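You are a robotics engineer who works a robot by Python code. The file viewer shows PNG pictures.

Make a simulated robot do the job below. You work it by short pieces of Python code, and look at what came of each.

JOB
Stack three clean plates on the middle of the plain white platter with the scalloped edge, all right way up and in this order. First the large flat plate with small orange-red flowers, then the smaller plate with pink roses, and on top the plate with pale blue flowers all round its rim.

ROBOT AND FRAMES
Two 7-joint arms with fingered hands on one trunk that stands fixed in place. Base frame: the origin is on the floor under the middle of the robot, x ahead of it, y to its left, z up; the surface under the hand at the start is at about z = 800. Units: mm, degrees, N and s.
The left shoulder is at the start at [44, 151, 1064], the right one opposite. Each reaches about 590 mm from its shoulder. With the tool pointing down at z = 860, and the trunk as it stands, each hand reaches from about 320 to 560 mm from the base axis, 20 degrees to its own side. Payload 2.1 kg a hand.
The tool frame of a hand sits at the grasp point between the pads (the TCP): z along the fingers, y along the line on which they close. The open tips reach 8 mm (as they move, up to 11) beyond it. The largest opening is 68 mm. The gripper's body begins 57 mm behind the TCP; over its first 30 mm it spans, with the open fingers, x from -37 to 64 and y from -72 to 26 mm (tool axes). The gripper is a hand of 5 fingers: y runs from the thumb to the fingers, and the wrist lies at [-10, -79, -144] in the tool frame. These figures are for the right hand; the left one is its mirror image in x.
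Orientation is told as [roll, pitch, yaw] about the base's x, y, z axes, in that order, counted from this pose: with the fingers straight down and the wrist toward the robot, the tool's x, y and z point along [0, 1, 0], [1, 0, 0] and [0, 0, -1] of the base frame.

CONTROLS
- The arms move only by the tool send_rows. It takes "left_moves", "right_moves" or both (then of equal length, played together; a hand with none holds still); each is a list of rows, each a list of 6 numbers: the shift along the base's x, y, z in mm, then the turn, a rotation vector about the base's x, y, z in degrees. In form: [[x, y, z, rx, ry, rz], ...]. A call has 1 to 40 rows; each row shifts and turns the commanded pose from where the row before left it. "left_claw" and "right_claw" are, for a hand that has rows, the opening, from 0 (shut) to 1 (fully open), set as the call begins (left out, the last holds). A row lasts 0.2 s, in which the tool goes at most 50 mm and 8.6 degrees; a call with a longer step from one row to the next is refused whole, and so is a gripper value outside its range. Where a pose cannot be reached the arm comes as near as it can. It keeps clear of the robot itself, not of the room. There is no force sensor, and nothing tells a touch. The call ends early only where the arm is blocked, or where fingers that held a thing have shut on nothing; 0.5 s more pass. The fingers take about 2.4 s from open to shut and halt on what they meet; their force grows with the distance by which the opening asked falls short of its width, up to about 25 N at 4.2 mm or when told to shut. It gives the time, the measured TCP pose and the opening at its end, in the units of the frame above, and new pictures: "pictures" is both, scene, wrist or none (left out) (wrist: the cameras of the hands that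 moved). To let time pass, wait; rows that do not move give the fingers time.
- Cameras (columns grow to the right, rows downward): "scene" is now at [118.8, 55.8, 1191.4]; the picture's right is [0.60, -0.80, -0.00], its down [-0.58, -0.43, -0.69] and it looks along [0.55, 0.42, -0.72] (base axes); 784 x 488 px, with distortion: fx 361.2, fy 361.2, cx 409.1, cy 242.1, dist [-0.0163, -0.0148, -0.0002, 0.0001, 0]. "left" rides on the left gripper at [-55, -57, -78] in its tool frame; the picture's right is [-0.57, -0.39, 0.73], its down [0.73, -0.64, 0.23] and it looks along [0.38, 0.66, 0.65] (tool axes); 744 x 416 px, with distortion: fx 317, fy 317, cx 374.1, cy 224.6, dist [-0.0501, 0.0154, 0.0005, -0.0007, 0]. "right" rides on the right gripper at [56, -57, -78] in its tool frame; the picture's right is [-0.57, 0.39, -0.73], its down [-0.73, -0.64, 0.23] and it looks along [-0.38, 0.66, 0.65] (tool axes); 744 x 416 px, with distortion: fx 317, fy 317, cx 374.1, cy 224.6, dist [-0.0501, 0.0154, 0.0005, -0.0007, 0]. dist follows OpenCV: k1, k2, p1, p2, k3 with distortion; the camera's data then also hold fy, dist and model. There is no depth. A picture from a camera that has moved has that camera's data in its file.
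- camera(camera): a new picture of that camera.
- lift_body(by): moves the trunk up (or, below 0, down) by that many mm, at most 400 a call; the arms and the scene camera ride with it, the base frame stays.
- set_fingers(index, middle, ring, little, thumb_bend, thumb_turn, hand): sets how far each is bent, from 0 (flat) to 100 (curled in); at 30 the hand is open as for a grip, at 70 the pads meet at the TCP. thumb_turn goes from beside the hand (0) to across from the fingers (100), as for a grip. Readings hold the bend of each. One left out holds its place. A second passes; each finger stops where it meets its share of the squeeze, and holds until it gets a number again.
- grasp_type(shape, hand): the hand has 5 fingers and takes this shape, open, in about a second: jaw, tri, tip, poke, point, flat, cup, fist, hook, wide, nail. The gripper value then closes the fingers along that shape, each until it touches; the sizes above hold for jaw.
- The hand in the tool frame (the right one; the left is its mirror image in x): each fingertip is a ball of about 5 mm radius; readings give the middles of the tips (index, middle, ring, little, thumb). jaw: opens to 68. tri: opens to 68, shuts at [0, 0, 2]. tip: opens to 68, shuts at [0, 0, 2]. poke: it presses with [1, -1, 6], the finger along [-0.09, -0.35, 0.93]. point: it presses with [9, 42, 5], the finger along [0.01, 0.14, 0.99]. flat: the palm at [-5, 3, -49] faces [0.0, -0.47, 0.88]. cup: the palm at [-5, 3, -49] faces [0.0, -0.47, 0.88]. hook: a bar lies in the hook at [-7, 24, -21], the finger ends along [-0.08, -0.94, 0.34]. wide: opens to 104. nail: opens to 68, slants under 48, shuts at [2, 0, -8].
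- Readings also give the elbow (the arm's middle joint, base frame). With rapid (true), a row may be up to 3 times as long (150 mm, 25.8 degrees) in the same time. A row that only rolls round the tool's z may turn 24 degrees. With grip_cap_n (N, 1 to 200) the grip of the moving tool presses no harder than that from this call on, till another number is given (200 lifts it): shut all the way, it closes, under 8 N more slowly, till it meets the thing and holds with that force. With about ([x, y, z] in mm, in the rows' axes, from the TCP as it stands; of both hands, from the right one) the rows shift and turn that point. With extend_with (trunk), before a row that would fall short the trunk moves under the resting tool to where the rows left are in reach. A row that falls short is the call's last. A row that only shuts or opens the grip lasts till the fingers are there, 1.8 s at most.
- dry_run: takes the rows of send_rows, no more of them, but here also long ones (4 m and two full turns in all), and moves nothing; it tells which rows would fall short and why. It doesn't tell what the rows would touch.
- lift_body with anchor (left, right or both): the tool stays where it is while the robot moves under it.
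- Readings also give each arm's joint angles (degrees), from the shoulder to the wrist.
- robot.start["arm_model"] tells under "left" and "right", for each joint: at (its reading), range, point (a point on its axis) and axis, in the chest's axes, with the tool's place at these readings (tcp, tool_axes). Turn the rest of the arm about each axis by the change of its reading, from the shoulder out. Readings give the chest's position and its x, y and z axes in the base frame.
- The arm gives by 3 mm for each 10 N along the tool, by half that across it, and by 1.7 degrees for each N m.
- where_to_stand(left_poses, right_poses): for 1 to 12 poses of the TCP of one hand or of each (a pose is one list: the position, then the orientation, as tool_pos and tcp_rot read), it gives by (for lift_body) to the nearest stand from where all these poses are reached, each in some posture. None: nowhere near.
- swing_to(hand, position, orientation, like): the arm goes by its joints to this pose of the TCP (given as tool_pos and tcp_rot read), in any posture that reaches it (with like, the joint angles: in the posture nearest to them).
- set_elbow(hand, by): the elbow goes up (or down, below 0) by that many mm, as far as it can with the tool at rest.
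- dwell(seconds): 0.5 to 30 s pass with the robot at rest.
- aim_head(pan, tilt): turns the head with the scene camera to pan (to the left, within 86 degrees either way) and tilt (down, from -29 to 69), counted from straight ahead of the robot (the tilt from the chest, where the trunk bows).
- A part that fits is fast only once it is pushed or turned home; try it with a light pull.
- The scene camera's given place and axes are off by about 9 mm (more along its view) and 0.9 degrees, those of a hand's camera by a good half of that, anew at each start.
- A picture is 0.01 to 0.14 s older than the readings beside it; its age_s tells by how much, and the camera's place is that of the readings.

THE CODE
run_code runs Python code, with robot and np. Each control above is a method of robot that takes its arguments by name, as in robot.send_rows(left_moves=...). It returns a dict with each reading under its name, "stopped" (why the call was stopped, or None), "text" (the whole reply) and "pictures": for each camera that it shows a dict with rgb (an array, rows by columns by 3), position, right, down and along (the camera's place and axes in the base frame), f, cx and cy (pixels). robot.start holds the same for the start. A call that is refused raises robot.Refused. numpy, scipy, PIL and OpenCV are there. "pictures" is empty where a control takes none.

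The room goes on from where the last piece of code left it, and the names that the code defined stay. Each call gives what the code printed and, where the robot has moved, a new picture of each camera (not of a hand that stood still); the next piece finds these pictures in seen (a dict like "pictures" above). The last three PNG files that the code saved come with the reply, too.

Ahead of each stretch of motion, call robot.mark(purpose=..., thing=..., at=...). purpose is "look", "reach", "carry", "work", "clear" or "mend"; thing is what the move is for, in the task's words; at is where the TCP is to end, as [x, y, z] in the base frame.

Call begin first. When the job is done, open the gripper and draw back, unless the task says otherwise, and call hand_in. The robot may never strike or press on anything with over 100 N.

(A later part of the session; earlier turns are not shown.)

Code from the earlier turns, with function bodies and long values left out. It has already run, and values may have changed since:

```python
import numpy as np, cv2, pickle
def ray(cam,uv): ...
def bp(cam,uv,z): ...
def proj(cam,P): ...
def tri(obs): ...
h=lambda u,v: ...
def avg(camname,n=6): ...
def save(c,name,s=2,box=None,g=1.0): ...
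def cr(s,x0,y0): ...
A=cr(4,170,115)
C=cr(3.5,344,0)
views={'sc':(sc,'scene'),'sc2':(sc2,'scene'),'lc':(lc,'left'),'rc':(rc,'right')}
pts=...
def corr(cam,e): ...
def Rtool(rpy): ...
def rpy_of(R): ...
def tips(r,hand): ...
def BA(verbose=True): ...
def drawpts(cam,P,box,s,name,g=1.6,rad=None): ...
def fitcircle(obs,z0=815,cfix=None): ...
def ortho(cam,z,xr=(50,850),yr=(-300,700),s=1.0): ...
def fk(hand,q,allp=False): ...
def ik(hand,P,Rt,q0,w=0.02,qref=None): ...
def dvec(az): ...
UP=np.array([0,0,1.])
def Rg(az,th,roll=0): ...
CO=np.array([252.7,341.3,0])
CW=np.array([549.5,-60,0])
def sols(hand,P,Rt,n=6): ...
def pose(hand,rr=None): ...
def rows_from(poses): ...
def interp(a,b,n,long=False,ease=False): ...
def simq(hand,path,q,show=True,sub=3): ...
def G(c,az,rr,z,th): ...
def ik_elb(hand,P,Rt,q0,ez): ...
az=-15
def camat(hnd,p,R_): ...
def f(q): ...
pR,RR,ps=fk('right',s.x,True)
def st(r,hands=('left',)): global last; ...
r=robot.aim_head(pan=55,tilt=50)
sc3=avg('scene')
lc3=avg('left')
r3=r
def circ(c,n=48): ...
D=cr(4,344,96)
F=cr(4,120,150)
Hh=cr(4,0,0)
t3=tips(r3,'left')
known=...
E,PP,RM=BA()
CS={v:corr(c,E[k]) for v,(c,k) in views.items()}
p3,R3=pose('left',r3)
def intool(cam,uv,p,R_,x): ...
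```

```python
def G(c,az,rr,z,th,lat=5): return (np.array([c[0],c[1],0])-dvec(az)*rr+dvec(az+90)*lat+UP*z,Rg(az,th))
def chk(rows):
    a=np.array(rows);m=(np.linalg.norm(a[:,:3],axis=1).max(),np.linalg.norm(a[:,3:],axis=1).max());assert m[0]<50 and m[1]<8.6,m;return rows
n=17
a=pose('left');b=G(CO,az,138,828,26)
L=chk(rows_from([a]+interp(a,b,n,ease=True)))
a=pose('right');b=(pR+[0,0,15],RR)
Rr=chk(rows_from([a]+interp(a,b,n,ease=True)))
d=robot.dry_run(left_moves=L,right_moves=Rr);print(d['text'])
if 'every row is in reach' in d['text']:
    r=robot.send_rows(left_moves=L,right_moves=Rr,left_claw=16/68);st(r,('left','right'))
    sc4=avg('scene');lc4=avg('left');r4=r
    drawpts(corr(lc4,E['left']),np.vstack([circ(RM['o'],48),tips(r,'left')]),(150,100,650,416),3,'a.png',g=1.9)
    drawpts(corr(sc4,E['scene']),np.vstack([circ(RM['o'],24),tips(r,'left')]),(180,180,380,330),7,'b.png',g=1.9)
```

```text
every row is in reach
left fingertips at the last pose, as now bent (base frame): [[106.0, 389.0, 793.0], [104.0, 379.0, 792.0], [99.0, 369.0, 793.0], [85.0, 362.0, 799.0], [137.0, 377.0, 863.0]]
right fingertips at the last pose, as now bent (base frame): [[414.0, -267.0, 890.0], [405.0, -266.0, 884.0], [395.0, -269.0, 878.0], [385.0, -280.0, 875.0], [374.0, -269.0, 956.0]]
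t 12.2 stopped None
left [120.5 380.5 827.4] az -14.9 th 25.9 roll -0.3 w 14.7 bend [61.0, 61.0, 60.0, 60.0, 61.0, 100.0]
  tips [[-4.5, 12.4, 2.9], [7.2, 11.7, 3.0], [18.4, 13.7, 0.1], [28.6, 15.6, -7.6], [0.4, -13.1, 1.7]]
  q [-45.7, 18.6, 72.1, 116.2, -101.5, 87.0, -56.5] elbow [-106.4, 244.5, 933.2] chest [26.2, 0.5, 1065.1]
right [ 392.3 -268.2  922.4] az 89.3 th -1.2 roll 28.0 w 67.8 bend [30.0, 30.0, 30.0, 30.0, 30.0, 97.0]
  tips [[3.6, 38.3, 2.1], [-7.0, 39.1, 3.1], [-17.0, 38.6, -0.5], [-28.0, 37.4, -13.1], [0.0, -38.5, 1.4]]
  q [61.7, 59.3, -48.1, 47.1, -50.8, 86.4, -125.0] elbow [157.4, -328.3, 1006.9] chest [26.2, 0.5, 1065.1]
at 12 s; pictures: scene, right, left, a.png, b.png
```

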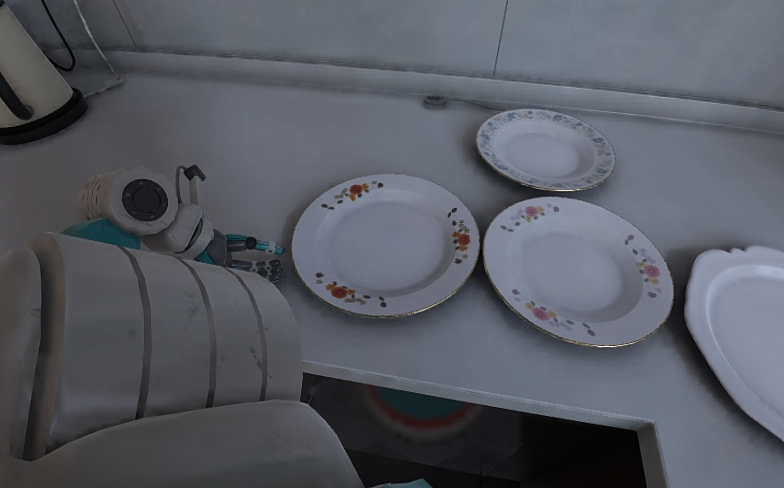

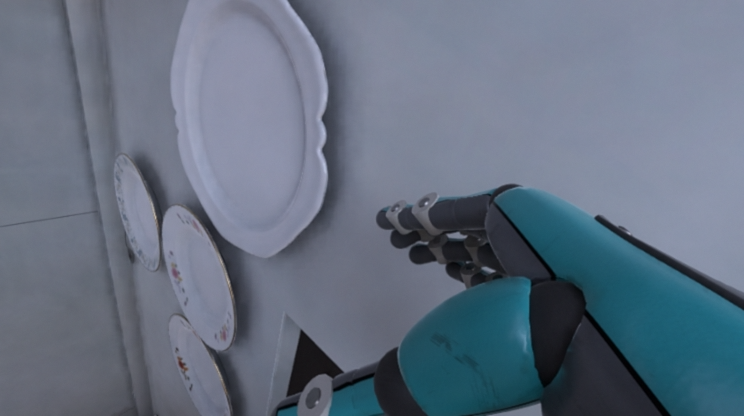

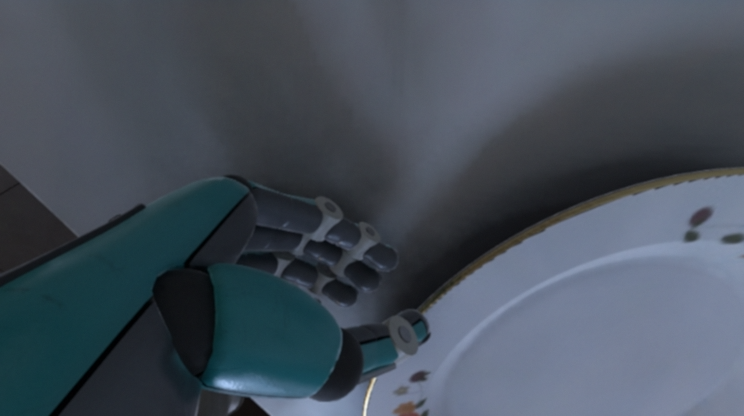

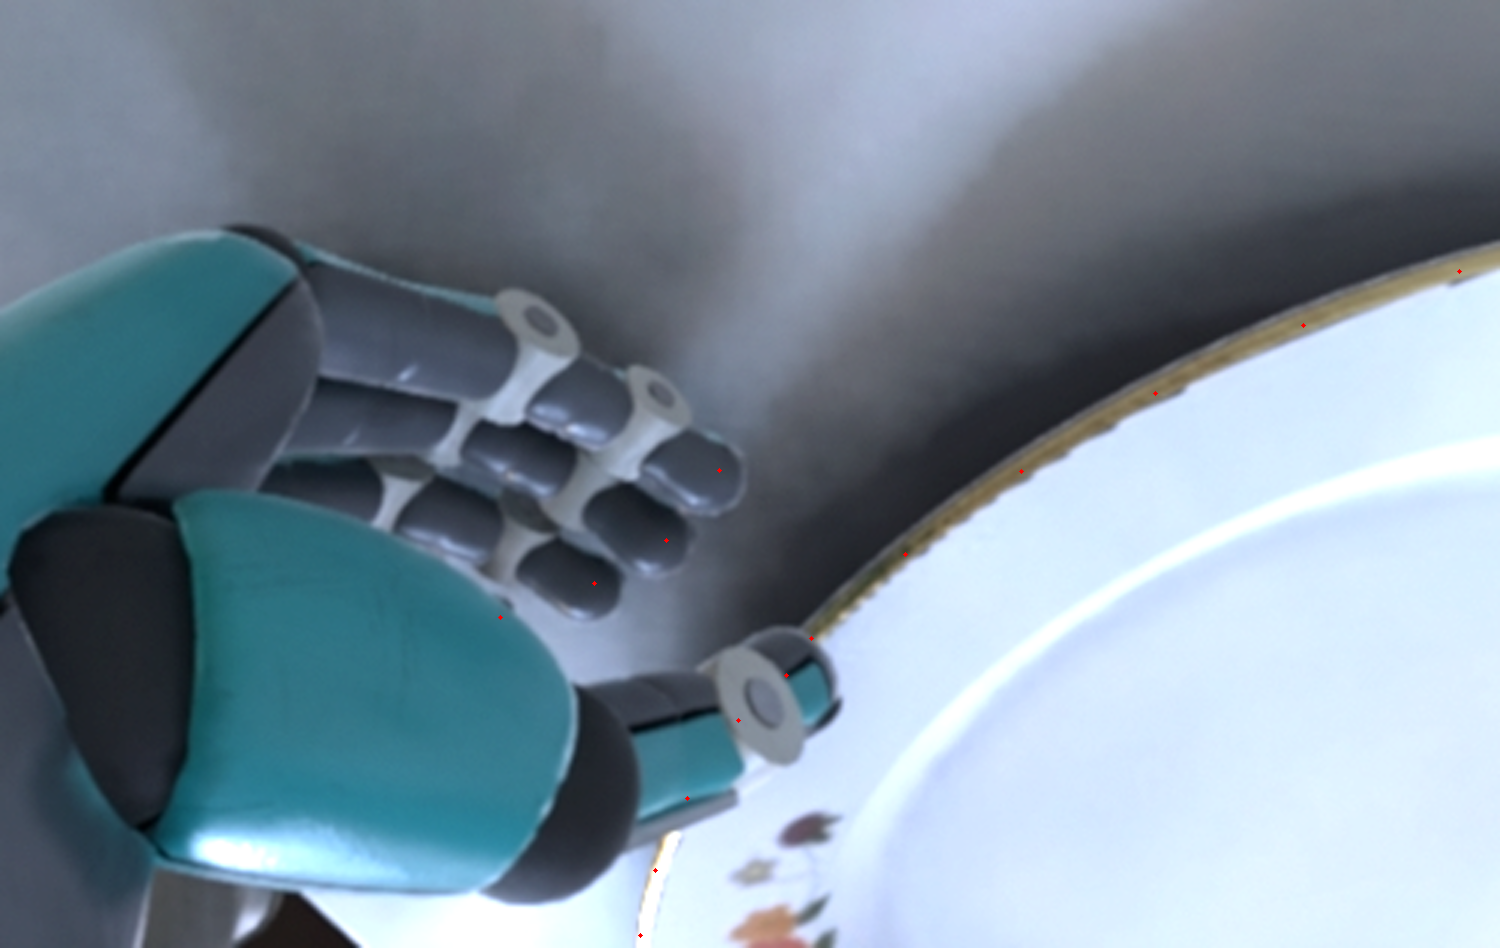

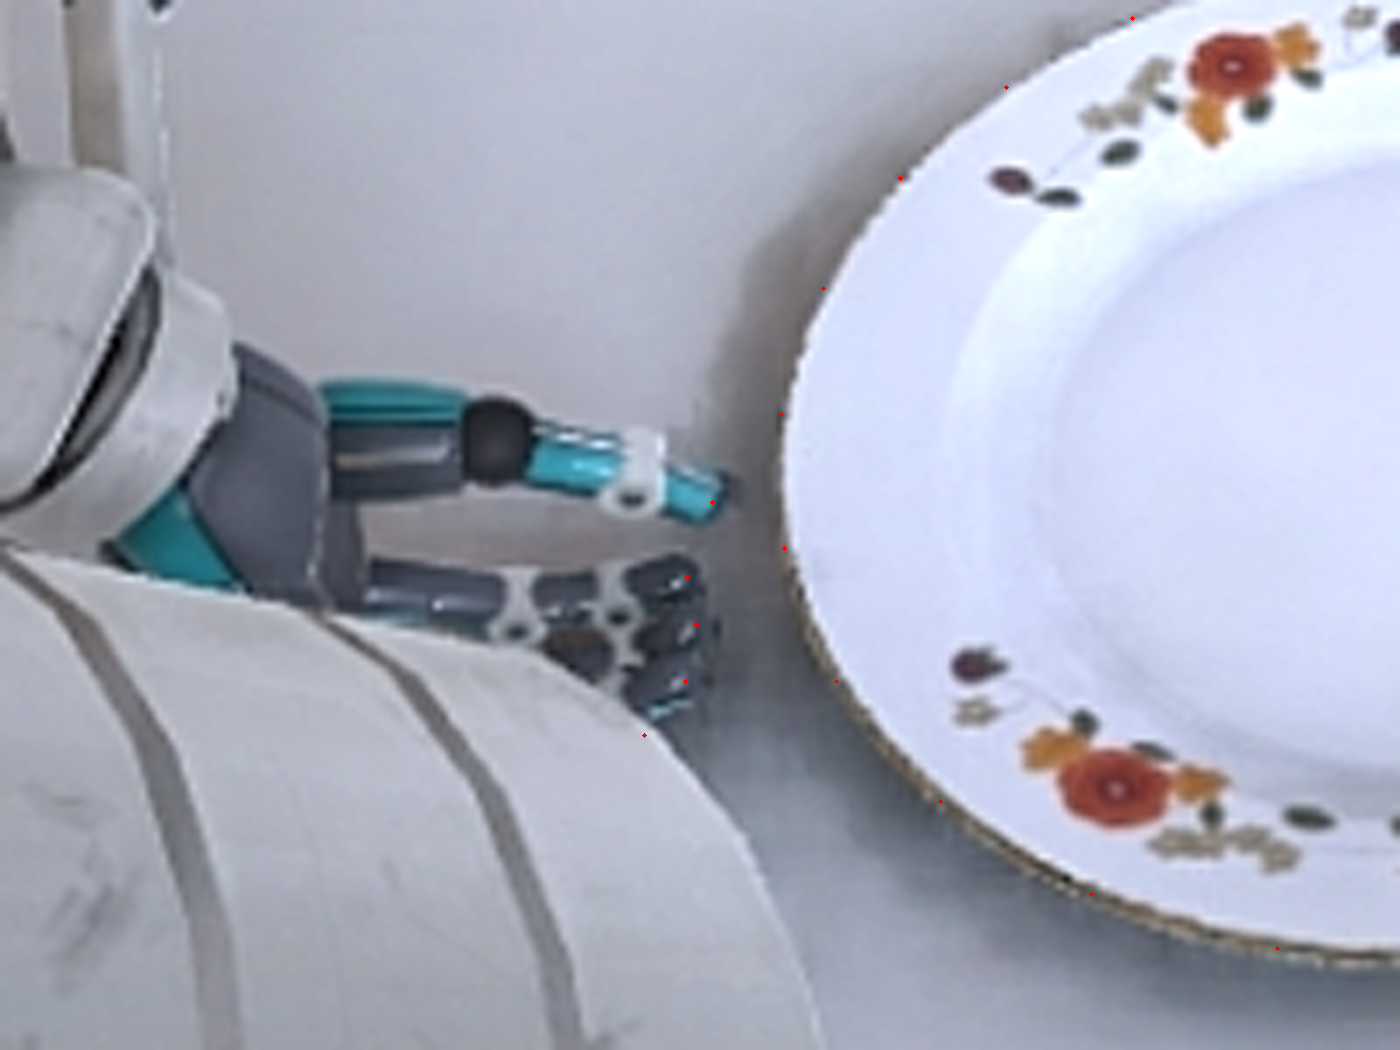

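```python
I=cr(3,150,100);J=cr(7,180,180);p4,R4=pose('left',r4)
cl=corr(lc4,E['left']);cs_=corr(sc4,E['scene'])
for n,uv,x in [('idx PIP',I(540,321),-11.3),('idx DIP',I(660,393),-10),('th IP',I(764,704),-6.5),('th MCP',I(540,790),-2.6),('mid PIP (palm side)',I(455,440),7),('ring PIP',I(402,465),14),('ring DIP',I(528,508),14)]:
    print(n,intool(cl,uv,p4,R4,x))
for n,uv,x in [('idx PIP',J(517,629),-0.5),('idx DIP',J(619,615),0),('th IP',J(631,498),5.5),('th MCP',J(497,440),-2)]:
    print(n,intool(cs_,uv,p4,R4,x))
rc4=avg('right');save(np.rot90(rc4['rgb'][:,80:360],-1),'a.png',s=3.5,g=1.6)
```

```text
idx PIP [-11.3   21.31 -24.63]
idx DIP [-10.    16.53  -8.92]
th IP [ -6.5  -21.47 -13.85]
th MCP [ -2.6  -25.74 -36.24]
mid PIP (palm side) [  7.    21.96 -24.49]
ring PIP [ 14.    24.22 -27.03]
ring DIP [ 14.    20.69 -10.53]
idx PIP [ -0.5   22.51 -24.58]
idx DIP [ 0.   17.84 -8.26]
th IP [  5.5  -18.97 -13.38]
th MCP [ -2.   -23.75 -34.44]
at 12 s; pictures: a.png
```

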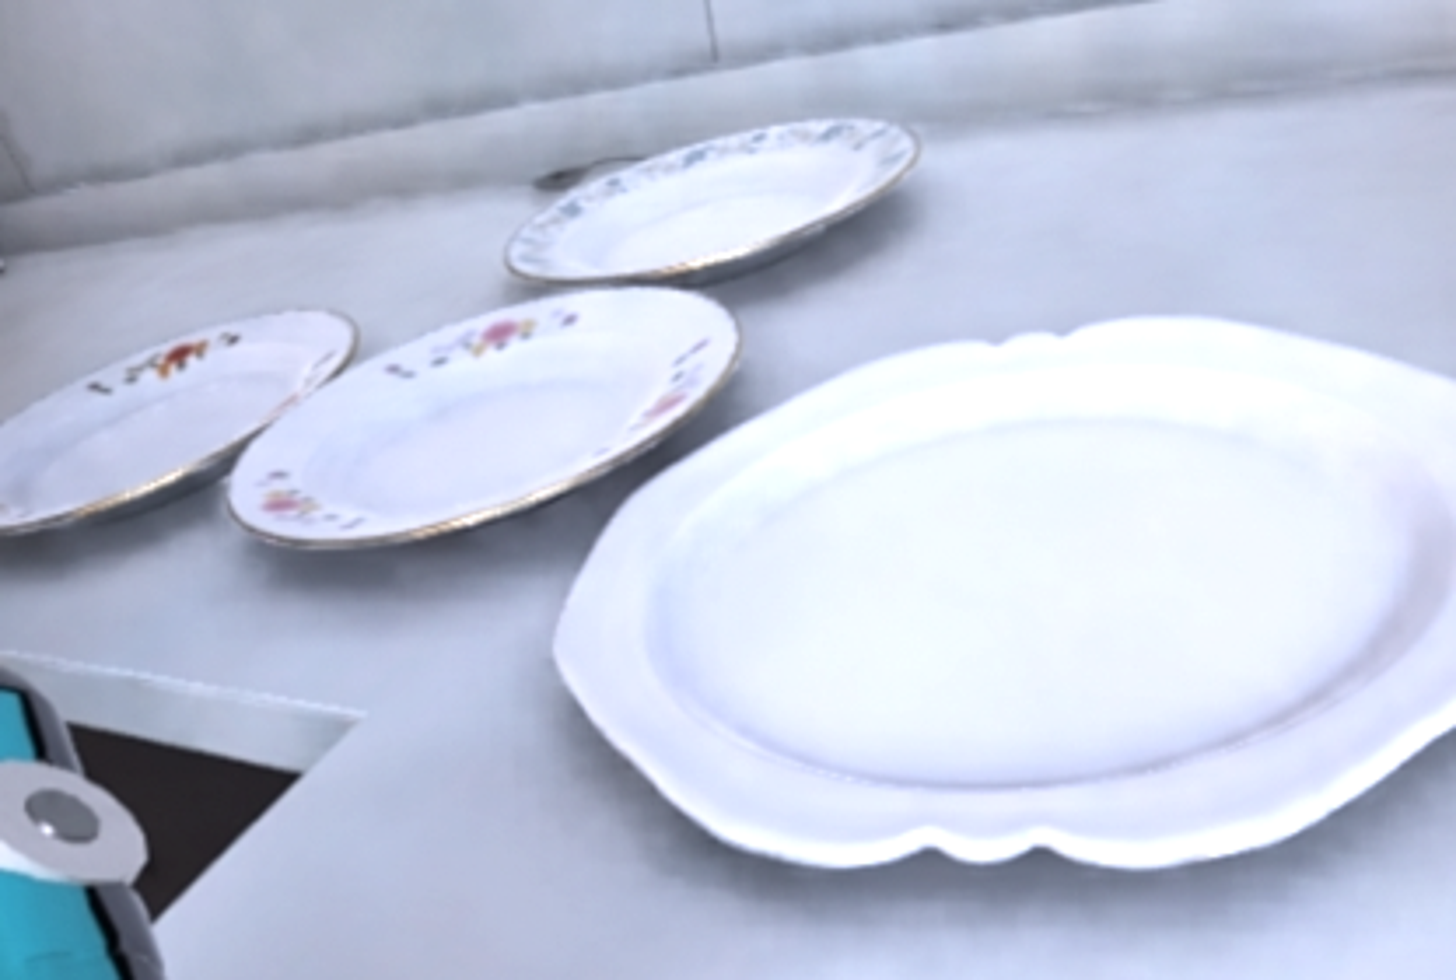

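```python
a=pose('left');b=G(CO,az,136,838,11)
r=robot.send_rows(left_moves=chk(rows_from([a]+interp(a,b,3))));st(r)
r=robot.set_fingers(index=47,middle=47,ring=47,little=42,thumb_bend=80,hand='left');st(r)
sc5=avg('scene');lc5=avg('left');r5=r
drawpts(corr(lc5,E['left']),np.vstack([circ(RM['o'],48),tips(r,'left')]),(150,100,650,416),3,'a.png',g=1.9)
drawpts(corr(sc5,E['scene']),np.vstack([circ(RM['o'],24),tips(r,'left')]),(180,180,380,330),7,'b.png',g=1.9)
print(tips(r,'left'))
```

```text
t 13.3 stopped None
left [121.  382.9 839.5] az -15.2 th 11.1 roll 0.2 w 14.7 bend [61.0, 61.0, 60.0, 60.0, 61.0, 100.0]
  tips [[-4.5, 12.4, 2.9], [7.2, 11.7, 3.0], [18.4, 13.7, 0.1], [28.6, 15.6, -7.6], [0.4, -13.1, 1.7]]
  q [-41.7, 14.9, 75.6, 108.6, -89.9, 85.5, -67.7] elbow [-102.5, 230.1, 921.2] chest [26.2, 0.5, 1065.1]
t 14.2 stopped None
left [120.9 382.7 839.6] az -15.3 th 11.1 roll 0.2 w 3.3 bend [47.0, 47.0, 47.0, 45.0, 80.0, 100.0]
  tips [[-4.2, 24.3, 2.6], [7.5, 23.7, 2.5], [18.4, 23.6, -0.1], [28.0, 27.2, -8.4], [-3.2, 7.0, -3.9]]
  q [-41.7, 14.9, 75.6, 108.7, -90.0, 85.5, -67.6] elbow [-102.5, 230.1, 921.2] chest [26.2, 0.5, 1065.1]
[[119.93 387.22 815.24]
 [116.86 375.93 815.89]
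 [111.55 366.08 816.53]
 [100.49 359.14 814.64]
 [116.75 387.13 833.47]]
at 14 s; pictures: scene, left, a.png, b.png
```

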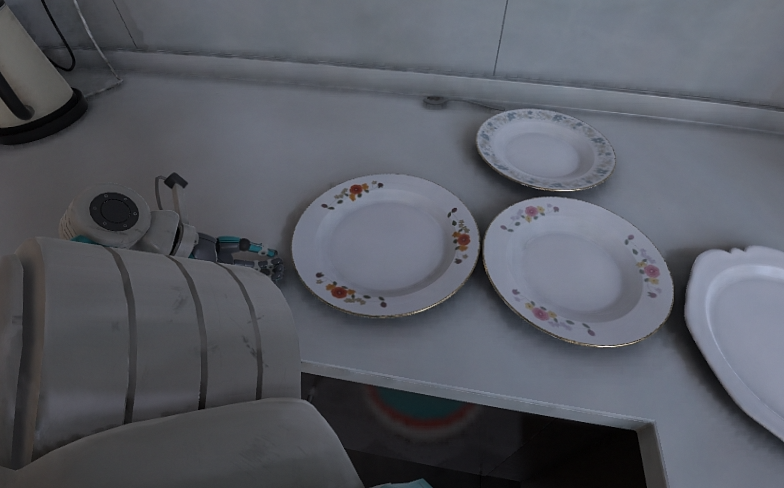

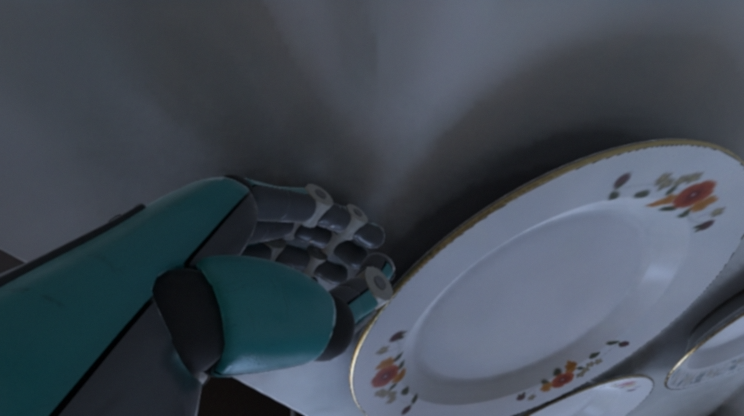

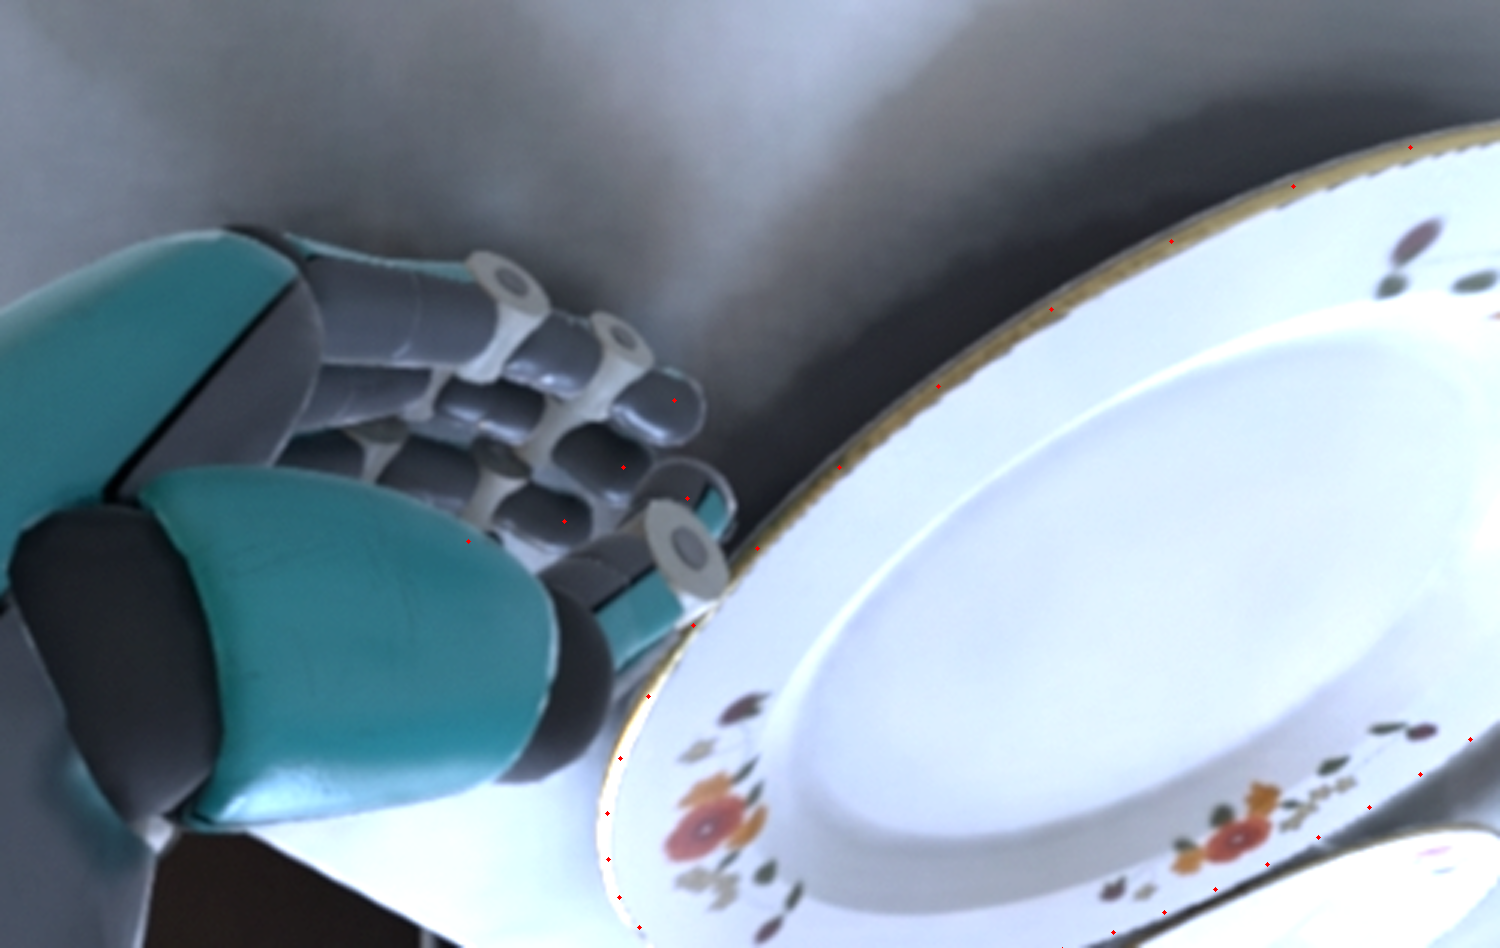

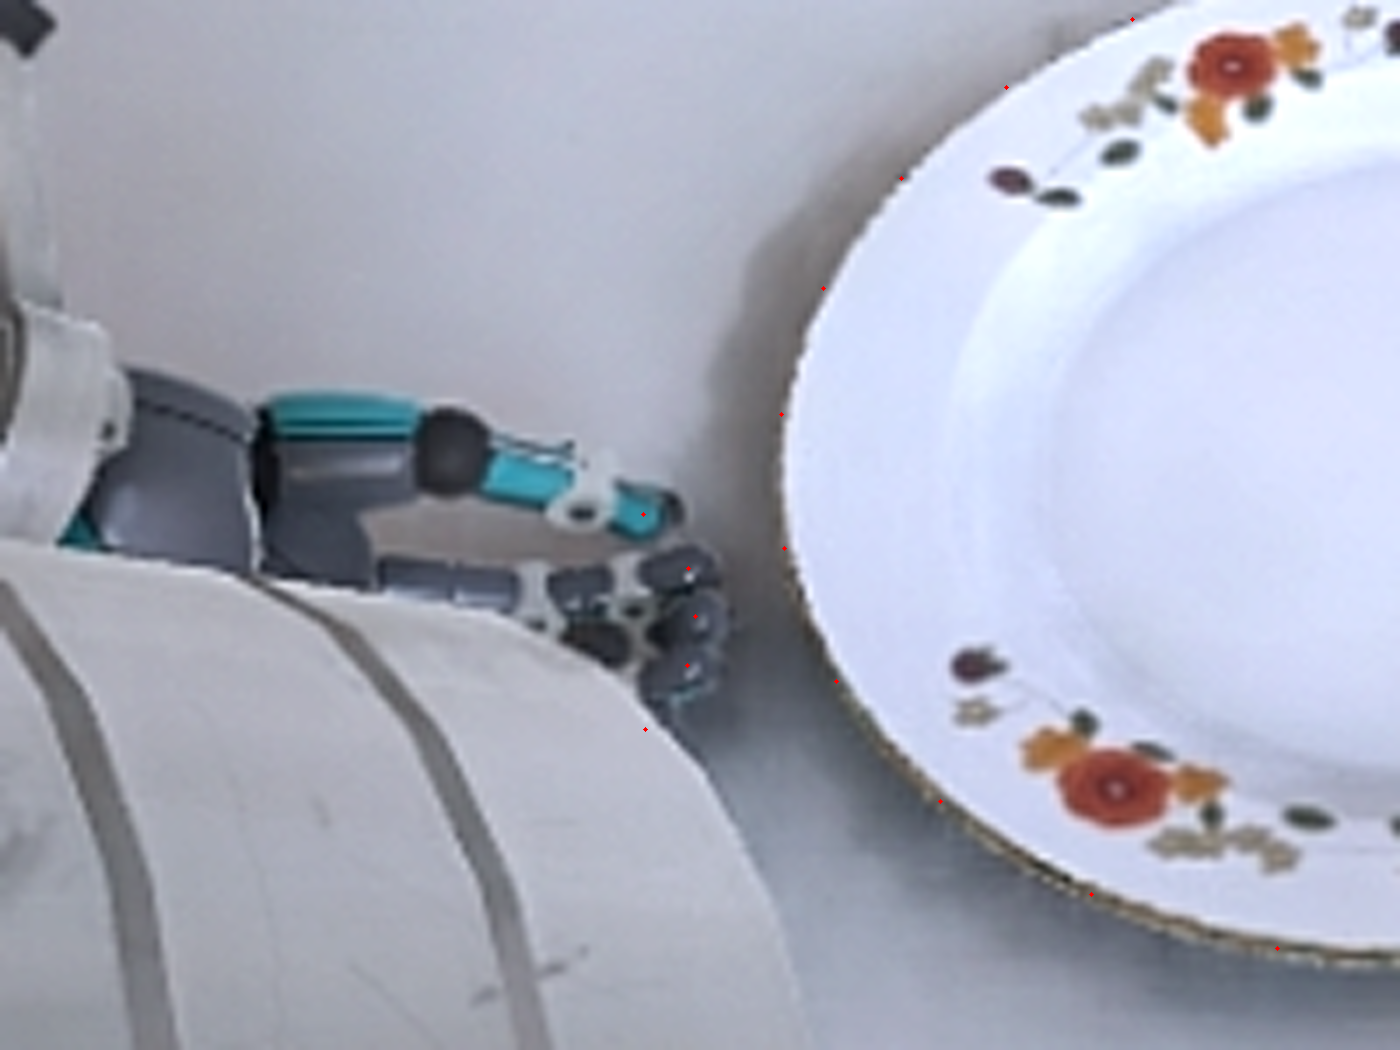

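```python
P=bp(CS['lc3'],[D(1235,520),D(1200,390),D(600,1048),D(420,1015),D(1200,680),D(800,270)],819.6);print('orange well r',np.linalg.norm(P[:,:2]-RM['o'][:2],axis=1))
P=bp(CS['lc'],[C(*p) for p in [(1000,190),(1130,215),(1215,300),(1232,400)]],821.2);print('pink well r',np.linalg.norm(P[:,:2]-RM['p'][:2],axis=1))
P=bp(CS['lc'],[C(*p) for p in [(300,465),(370,505),(398,600),(370,710)]],821.2);print('blue well r',np.linalg.norm(P[:,:2]-RM['b'][:2],axis=1))
MT=np.array([7.3,35.2,2.4])
def K(c,az,rm,zm,th,lat=28,roll=0,mt=None):
    mt=MT if mt is None else mt
    R_=Rg(az,th,roll);l=lat-mt[0]
    tip=np.array([c[0],c[1],zm])-dvec(az)*np.sqrt(rm**2-l**2)+dvec(az+90)*l
    return (tip-R_@mt,R_)
az=-10
a=pose('left');b=K(CO,az,132,815,-2,roll=2)
r=robot.send_rows(left_moves=chk(rows_from([a]+interp(a,b,3))));st(r)
r=robot.set_fingers(index=35,middle=34,ring=34,little=30,hand='left');st(r)
def rz(P,c): return np.stack([np.linalg.norm(P[:,:2]-c[:2],axis=1),P[:,2]],1)
print(rz(tips(r,'left'),CO))
for az_ in (-5,-15,-25):
    path=[pose('left'),K(CO,az,95,811,-2),K(CO,az,100,870,-6),K([420,290],-15,95,880,-6),K([520,130],az_,95,880,-6),K(CW,az_,95,860,-6),K(CW,az_,95,828,2),K(CW,az_,97,820,15),K(CW,az_,140,835,15)]
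    print(az_,robot.dry_run(left_moves=rows_from(path))['text'])
```

```text
orange well r [93.84 94.12 94.33 93.52 94.82 93.48]
pink well r [82.18 82.82 81.87 81.64]
blue well r [82.52 82.6  84.66 86.76]
t 15.2 stopped None
left [126.4 390.  850.1] az -9.6 th -1.8 roll -2.0 w 3.3 bend [47.0, 47.0, 47.0, 42.0, 81.0, 100.0]
  tips [[-4.2, 24.3, 2.6], [7.5, 23.7, 2.5], [18.4, 23.6, -0.1], [28.6, 31.1, -8.8], [-3.2, 7.0, -3.9]]
  q [-36.4, 10.4, 78.3, 105.3, -83.7, 81.8, -73.3] elbow [-96.3, 216.9, 903.9] chest [26.2, 0.3, 1065.1]
t 16.0 stopped None
left [126.4 390.1 850.1] az -9.7 th -1.7 roll -2.1 w 12.8 bend [35.0, 34.0, 35.0, 31.0, 81.0, 100.0]
  tips [[-4.2, 33.6, 3.1], [7.1, 35.0, 3.1], [17.8, 35.3, -0.3], [27.8, 36.7, -11.6], [-3.2, 7.0, -3.9]]
  q [-36.4, 10.4, 78.3, 105.3, -83.7, 81.8, -73.3] elbow [-96.3, 216.9, 903.9] chest [26.2, 0.4, 1065.1]
[[132.59 816.78]
 [130.26 814.97]
 [132.35 814.19]
 [143.19 812.08]
 [139.73 843.11]]
-5 left hand would fall short: row 4, 5, 6 (row 4: joint 5 at its end (1 is at the shoulder); short by 9.0 mm and 0.0 degrees; another posture of the arm reaches the last pose; with extend_with the robot looks for a place from which the rows are in reach)
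left fingertips at the last pose, as now bent (base frame): [[415.0, -16.0, 835.0], [414.0, -27.0, 834.0], [410.0, -37.0, 835.0], [397.0, -46.0, 836.0], [415.0, -17.0, 863.0]]
-15 left hand would fall short: row 5 (row 5: joint 5 at its end (1 is at the shoulder); short by 109.0 mm and 0.0 degrees; another posture of the arm reaches the last pose; with extend_with the robot looks for a place from which the rows are in reach)
left fingertips at the last pose, as now bent (base frame): [[425.0, 7.0, 835.0], [422.0, -4.0, 834.0], [416.0, -13.0, 835.0], [402.0, -20.0, 836.0], [425.0, 6.0, 863.0]]
-25 every row is in reach
left fingertips at the last pose, as now bent (base frame): [[439.0, 28.0, 835.0], [434.0, 18.0, 834.0], [426.0, 9.0, 835.0], [411.0, 5.0, 836.0], [438.0, 27.0, 863.0]]
at 16 s; pictures: scene, left
```

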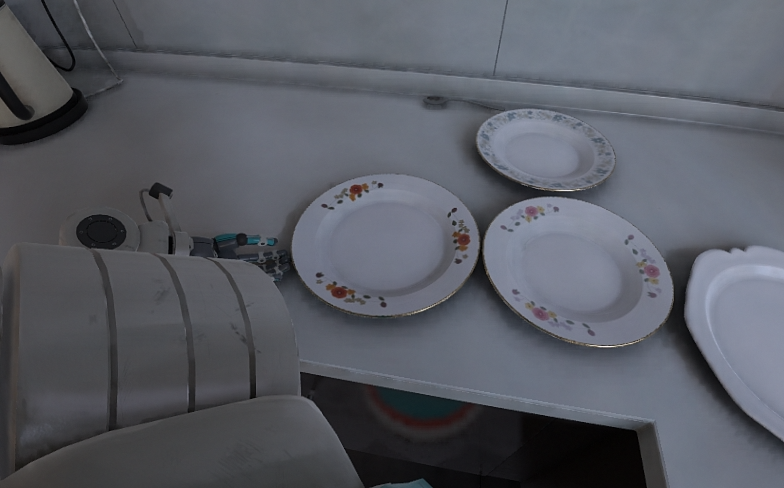

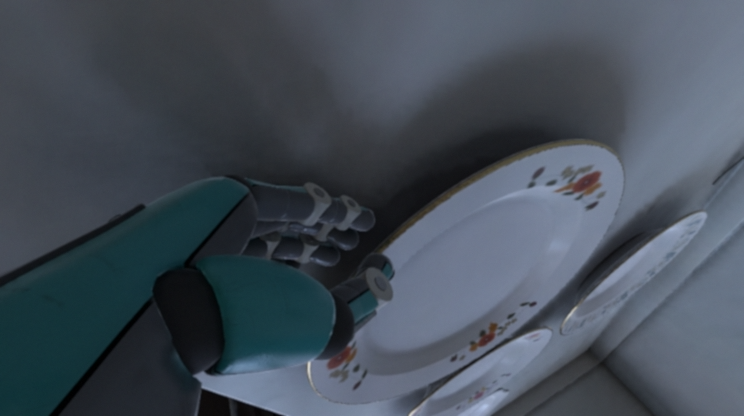

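```python
def snap(tag,box=(200,160,500,340),s=5):
    global scN,lcN
    scN=avg('scene',3);lcN=avg('left',3)
    save(lcN,'a.png',s=3,box=(150,60,700,416),g=1.9);save(scN,'b.png',s=s,box=box,g=1.7)
MT=np.array([7.1,35.0,3.1])
a=pose('left');b=K(CO,az,96,811,-1,roll=1)
r=robot.send_rows(left_moves=chk(rows_from([a]+interp(a,b,5,ease=True))));st(r);print(rz(tips(r,'left'),CO))
lcA=avg('left',3);scA=avg('scene',3);rA=r
drawpts(corr(lcA,E['left']),np.vstack([circ(RM['o'],48),tips(r,'left')]),(150,60,700,416),3,'c.png',g=1.9)
if r['stopped'] is None:
    r=robot.set_fingers(thumb_bend=100,hand='left');st(r);print(rz(tips(r,'left'),CO))
snap('g')
```

```text
t 17.5 stopped None
left [159.8 385.4 846.9] az -9.6 th -0.7 roll -1.5 w 13.7 bend [34.0, 35.0, 34.0, 31.0, 82.0, 100.0]
  tips [[-4.1, 35.0, 3.1], [7.0, 36.1, 1.7], [17.8, 35.3, -0.3], [27.8, 36.7, -11.6], [-3.2, 7.0, -3.9]]
  q [-32.2, 12.3, 73.4, 108.5, -90.3, 79.4, -66.6] elbow [-79.3, 222.3, 895.8] chest [24.7, -1.7, 1067.4]
[[100.97 812.06]
 [ 99.26 810.65]
 [ 99.43 811.13]
 [110.09 809.32]
 [107.45 839.94]]
t 18.8 stopped None
left [161.9 385.7 846.5] az -10.4 th -1.1 roll -1.3 w 19.4 bend [39.0, 40.0, 35.0, 31.0, 100.0, 34.0]
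  tips [[-2.9, 31.1, 2.8], [8.0, 29.9, 1.8], [17.8, 35.3, -0.3], [29.8, 36.1, -11.8], [-13.4, 26.1, -30.4]]
  q [-31.9, 12.7, 73.3, 107.6, -89.6, 79.7, -67.4] elbow [-75.8, 222.1, 896.0] chest [26.2, 0.4, 1066.0]
[[ 98.85 815.53]
 [ 97.   816.47]
 [ 97.46 810.82]
 [108.42 809.52]
 [133.73 820.11]]
at 19 s; pictures: scene, left, c.png, a.png, b.png
```

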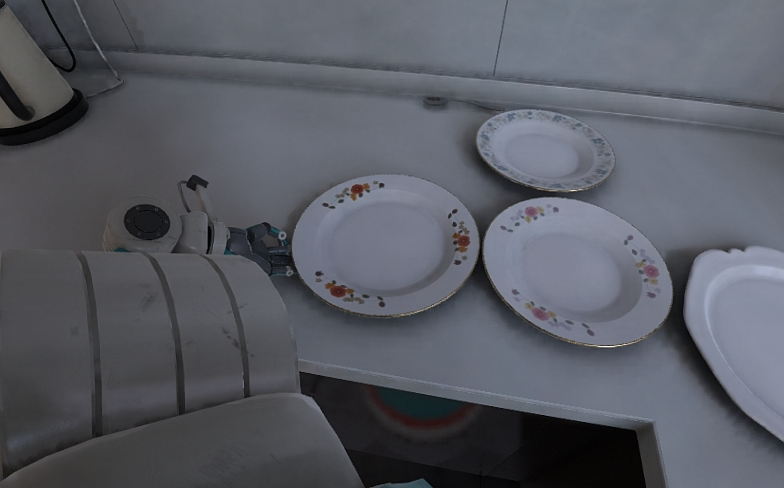

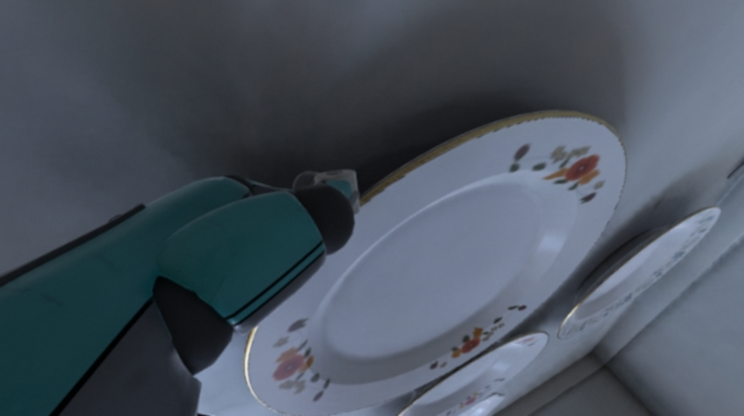

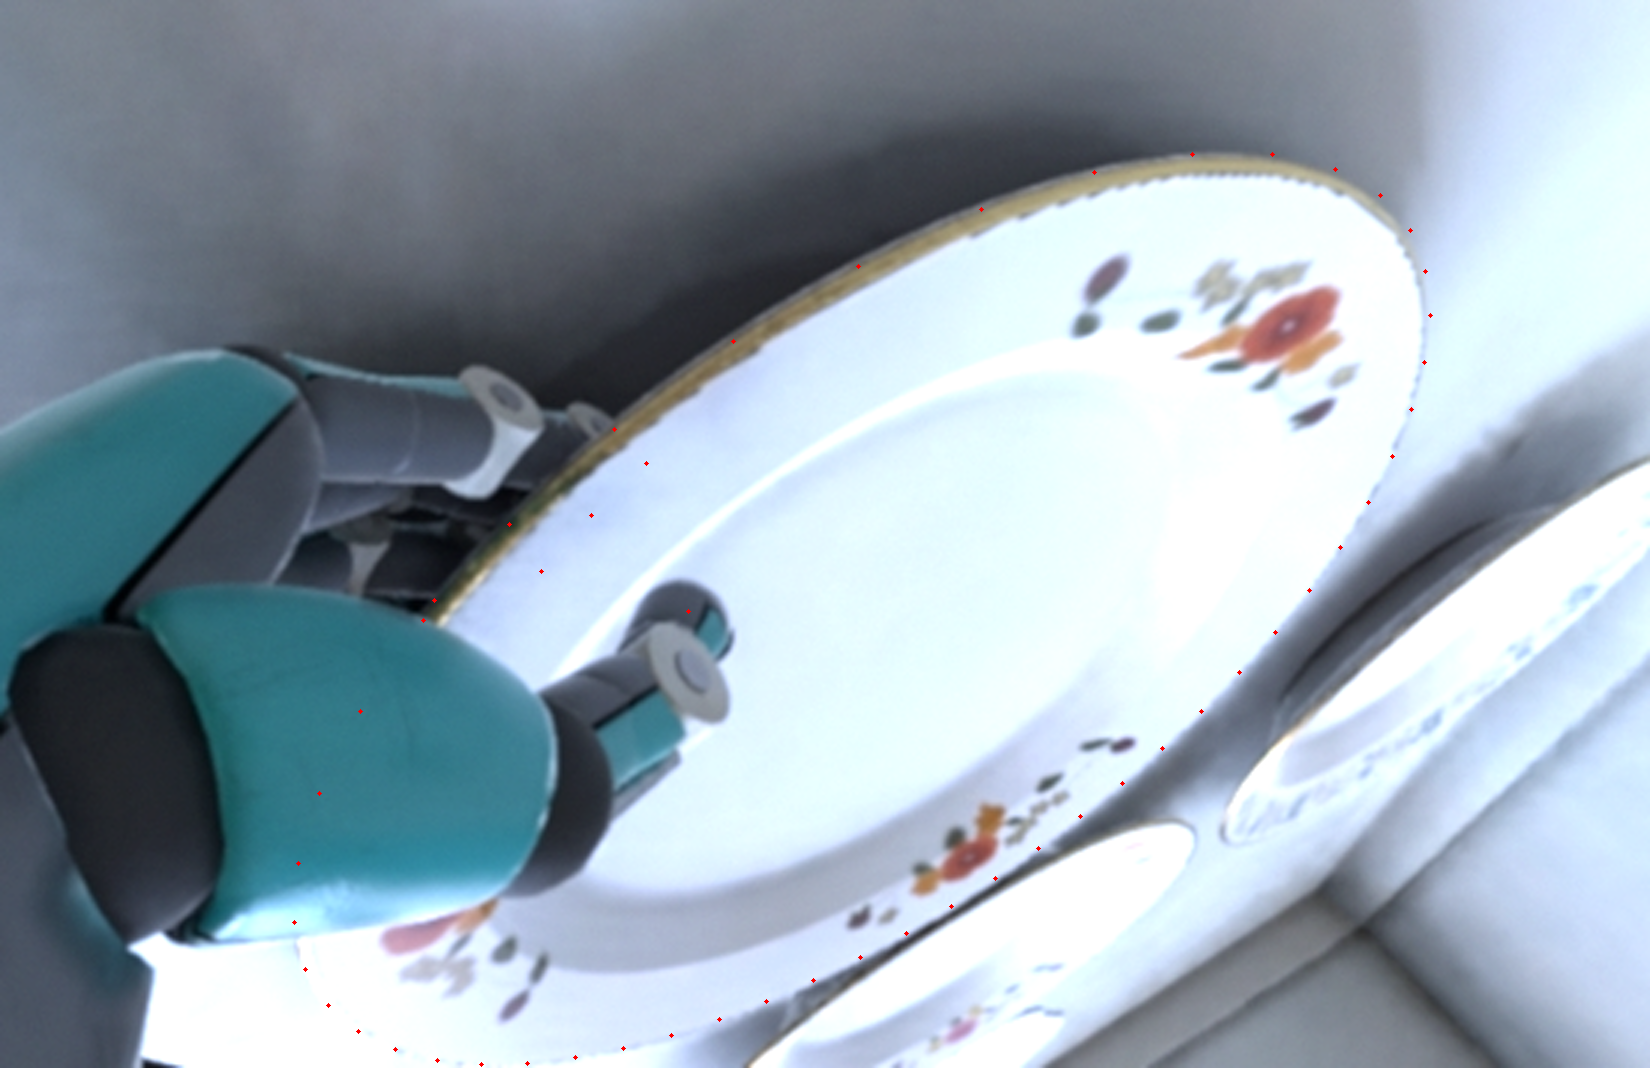

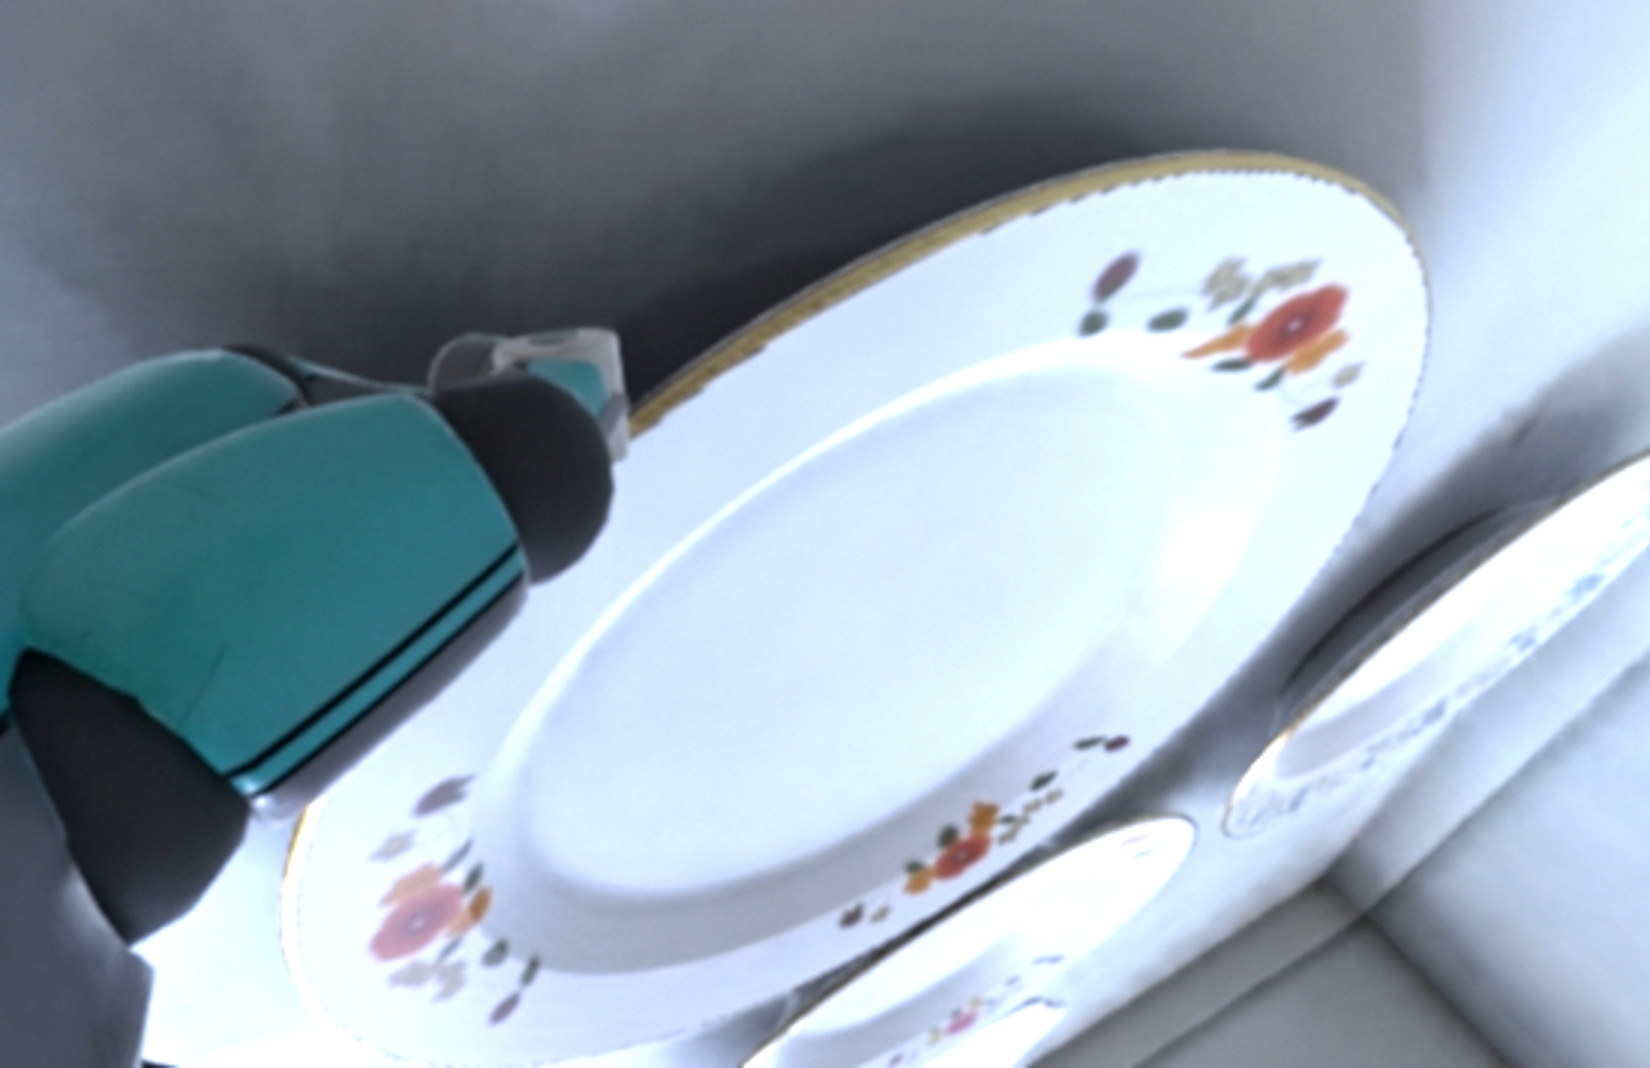

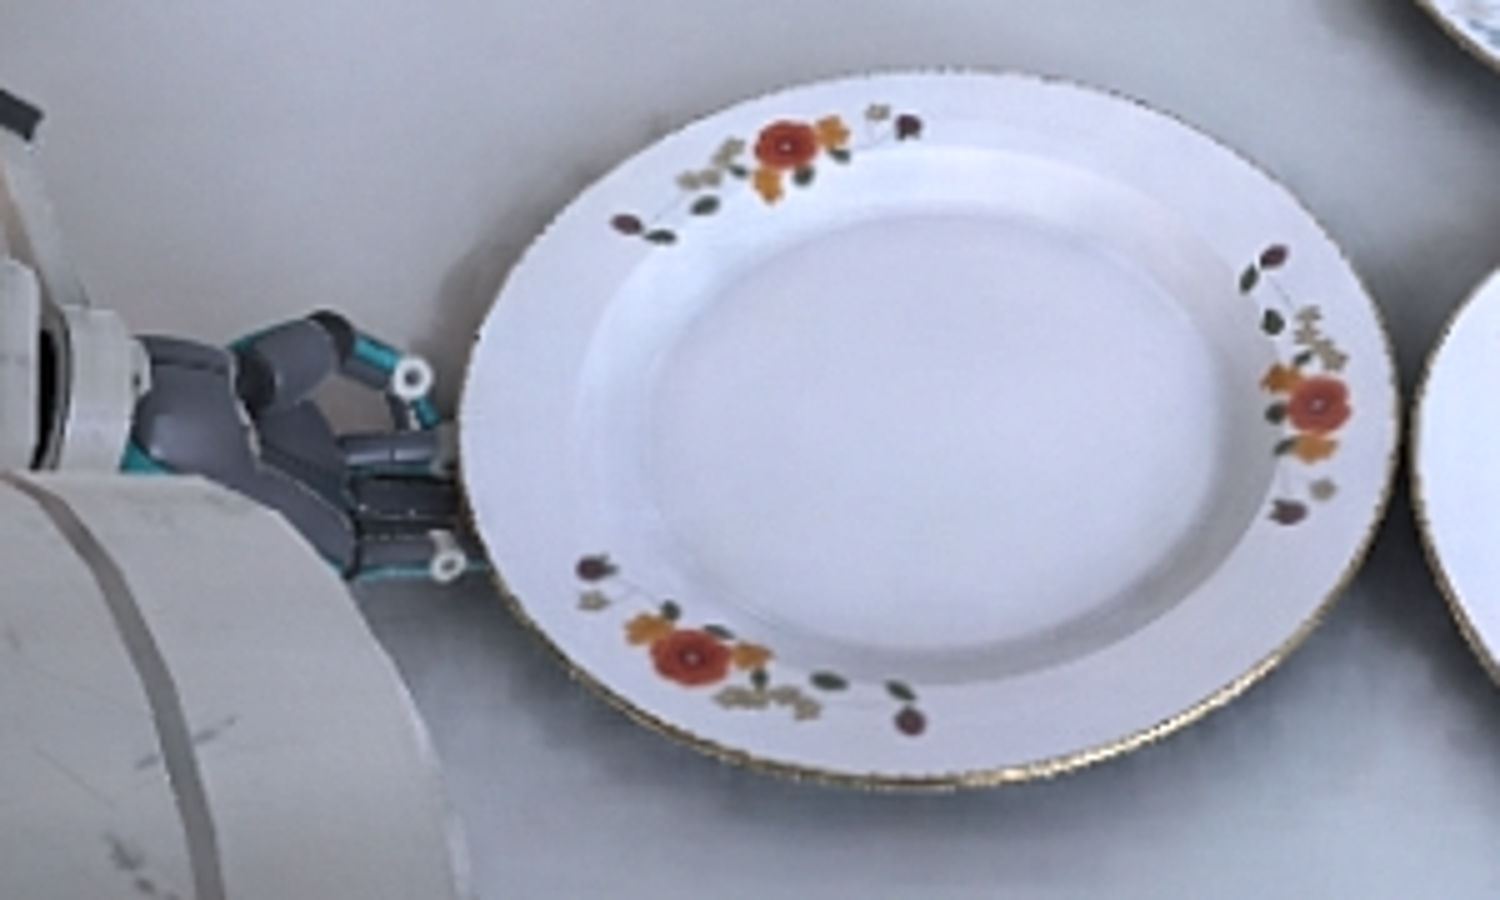

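```python
robot.mark(purpose='mend',thing='large flat plate with small orange-red flowers',at=[165,386,846])
r=robot.set_fingers(index=33,middle=33,hand='left');st(r);print(rz(tips(r,'left'),CO))
a=pose('left');b=K(CO,-15,111,812,-2,lat=20)
r=robot.send_rows(left_moves=chk(rows_from([a]+interp(a,b,2))));st(r);print(rz(tips(r,'left'),CO))
r=robot.send_rows(left_moves=[[0]*6],left_claw=0.88);st(r);print(rz(tips(r,'left'),CO))
snap('g')
drawpts(corr(lcN,E['left']),np.vstack([circ(RM['o'],48),tips(r,'left')]),(150,60,700,416),3,'a.png',g=1.9);
```

```text
t 20.3 stopped None
left [162.2 386.2 846.5] az -10.3 th -1.2 roll -1.3 w 20.4 bend [33.0, 32.0, 34.0, 31.0, 100.0, 31.0]
  tips [[-2.0, 37.4, 2.2], [8.6, 37.0, 3.8], [18.2, 36.2, 0.0], [28.7, 36.8, -12.1], [-13.4, 26.1, -30.4]]
  q [-31.9, 12.7, 73.3, 107.6, -89.6, 79.7, -67.5] elbow [-75.7, 220.8, 895.7] chest [26.4, 0.9, 1066.0]
[[ 99.   809.21]
 [ 94.67 809.4 ]
 [ 96.88 809.9 ]
 [108.37 808.8 ]
 [133.68 820.07]]
t 21.3 stopped None
left [147.2 390.7 847. ] az -14.6 th -2.2 roll 0.1 w 20.4 bend [33.0, 33.0, 34.0, 31.0, 100.0, 34.0]
  tips [[-3.1, 37.6, 1.6], [8.7, 35.7, 3.2], [18.2, 36.2, 0.0], [28.7, 36.8, -12.1], [-13.4, 26.1, -30.4]]
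  q [-33.5, 15.6, 75.2, 100.9, -84.0, 84.7, -73.4] elbow [-80.7, 235.2, 902.2] chest [26.2, -1.9, 1066.1]
[[114.11 809.48]
 [110.68 811.47]
 [113.2  810.87]
 [125.46 809.83]
 [148.01 819.72]]
t 22.4 stopped None
left [147.4 390.  847.1] az -14.7 th -2.1 roll 0.3 w 61.7 bend [35.0, 37.0, 35.0, 36.0, 33.0, 98.0]
  tips [[-4.2, 32.8, 3.3], [7.0, 33.1, 2.7], [17.8, 34.7, -0.6], [28.9, 34.5, -11.5], [1.2, -36.5, 2.4]]
  q [-33.6, 15.5, 75.2, 100.9, -83.9, 84.8, -73.5] elbow [-80.7, 235.2, 902.2] chest [26.1, -1.9, 1067.0]
[[112.41 814.42]
 [111.1  814.16]
 [113.58 812.5 ]
 [124.76 812.36]
 [114.78 883.67]]
at 22 s; pictures: scene, left, b.png, a.png
```

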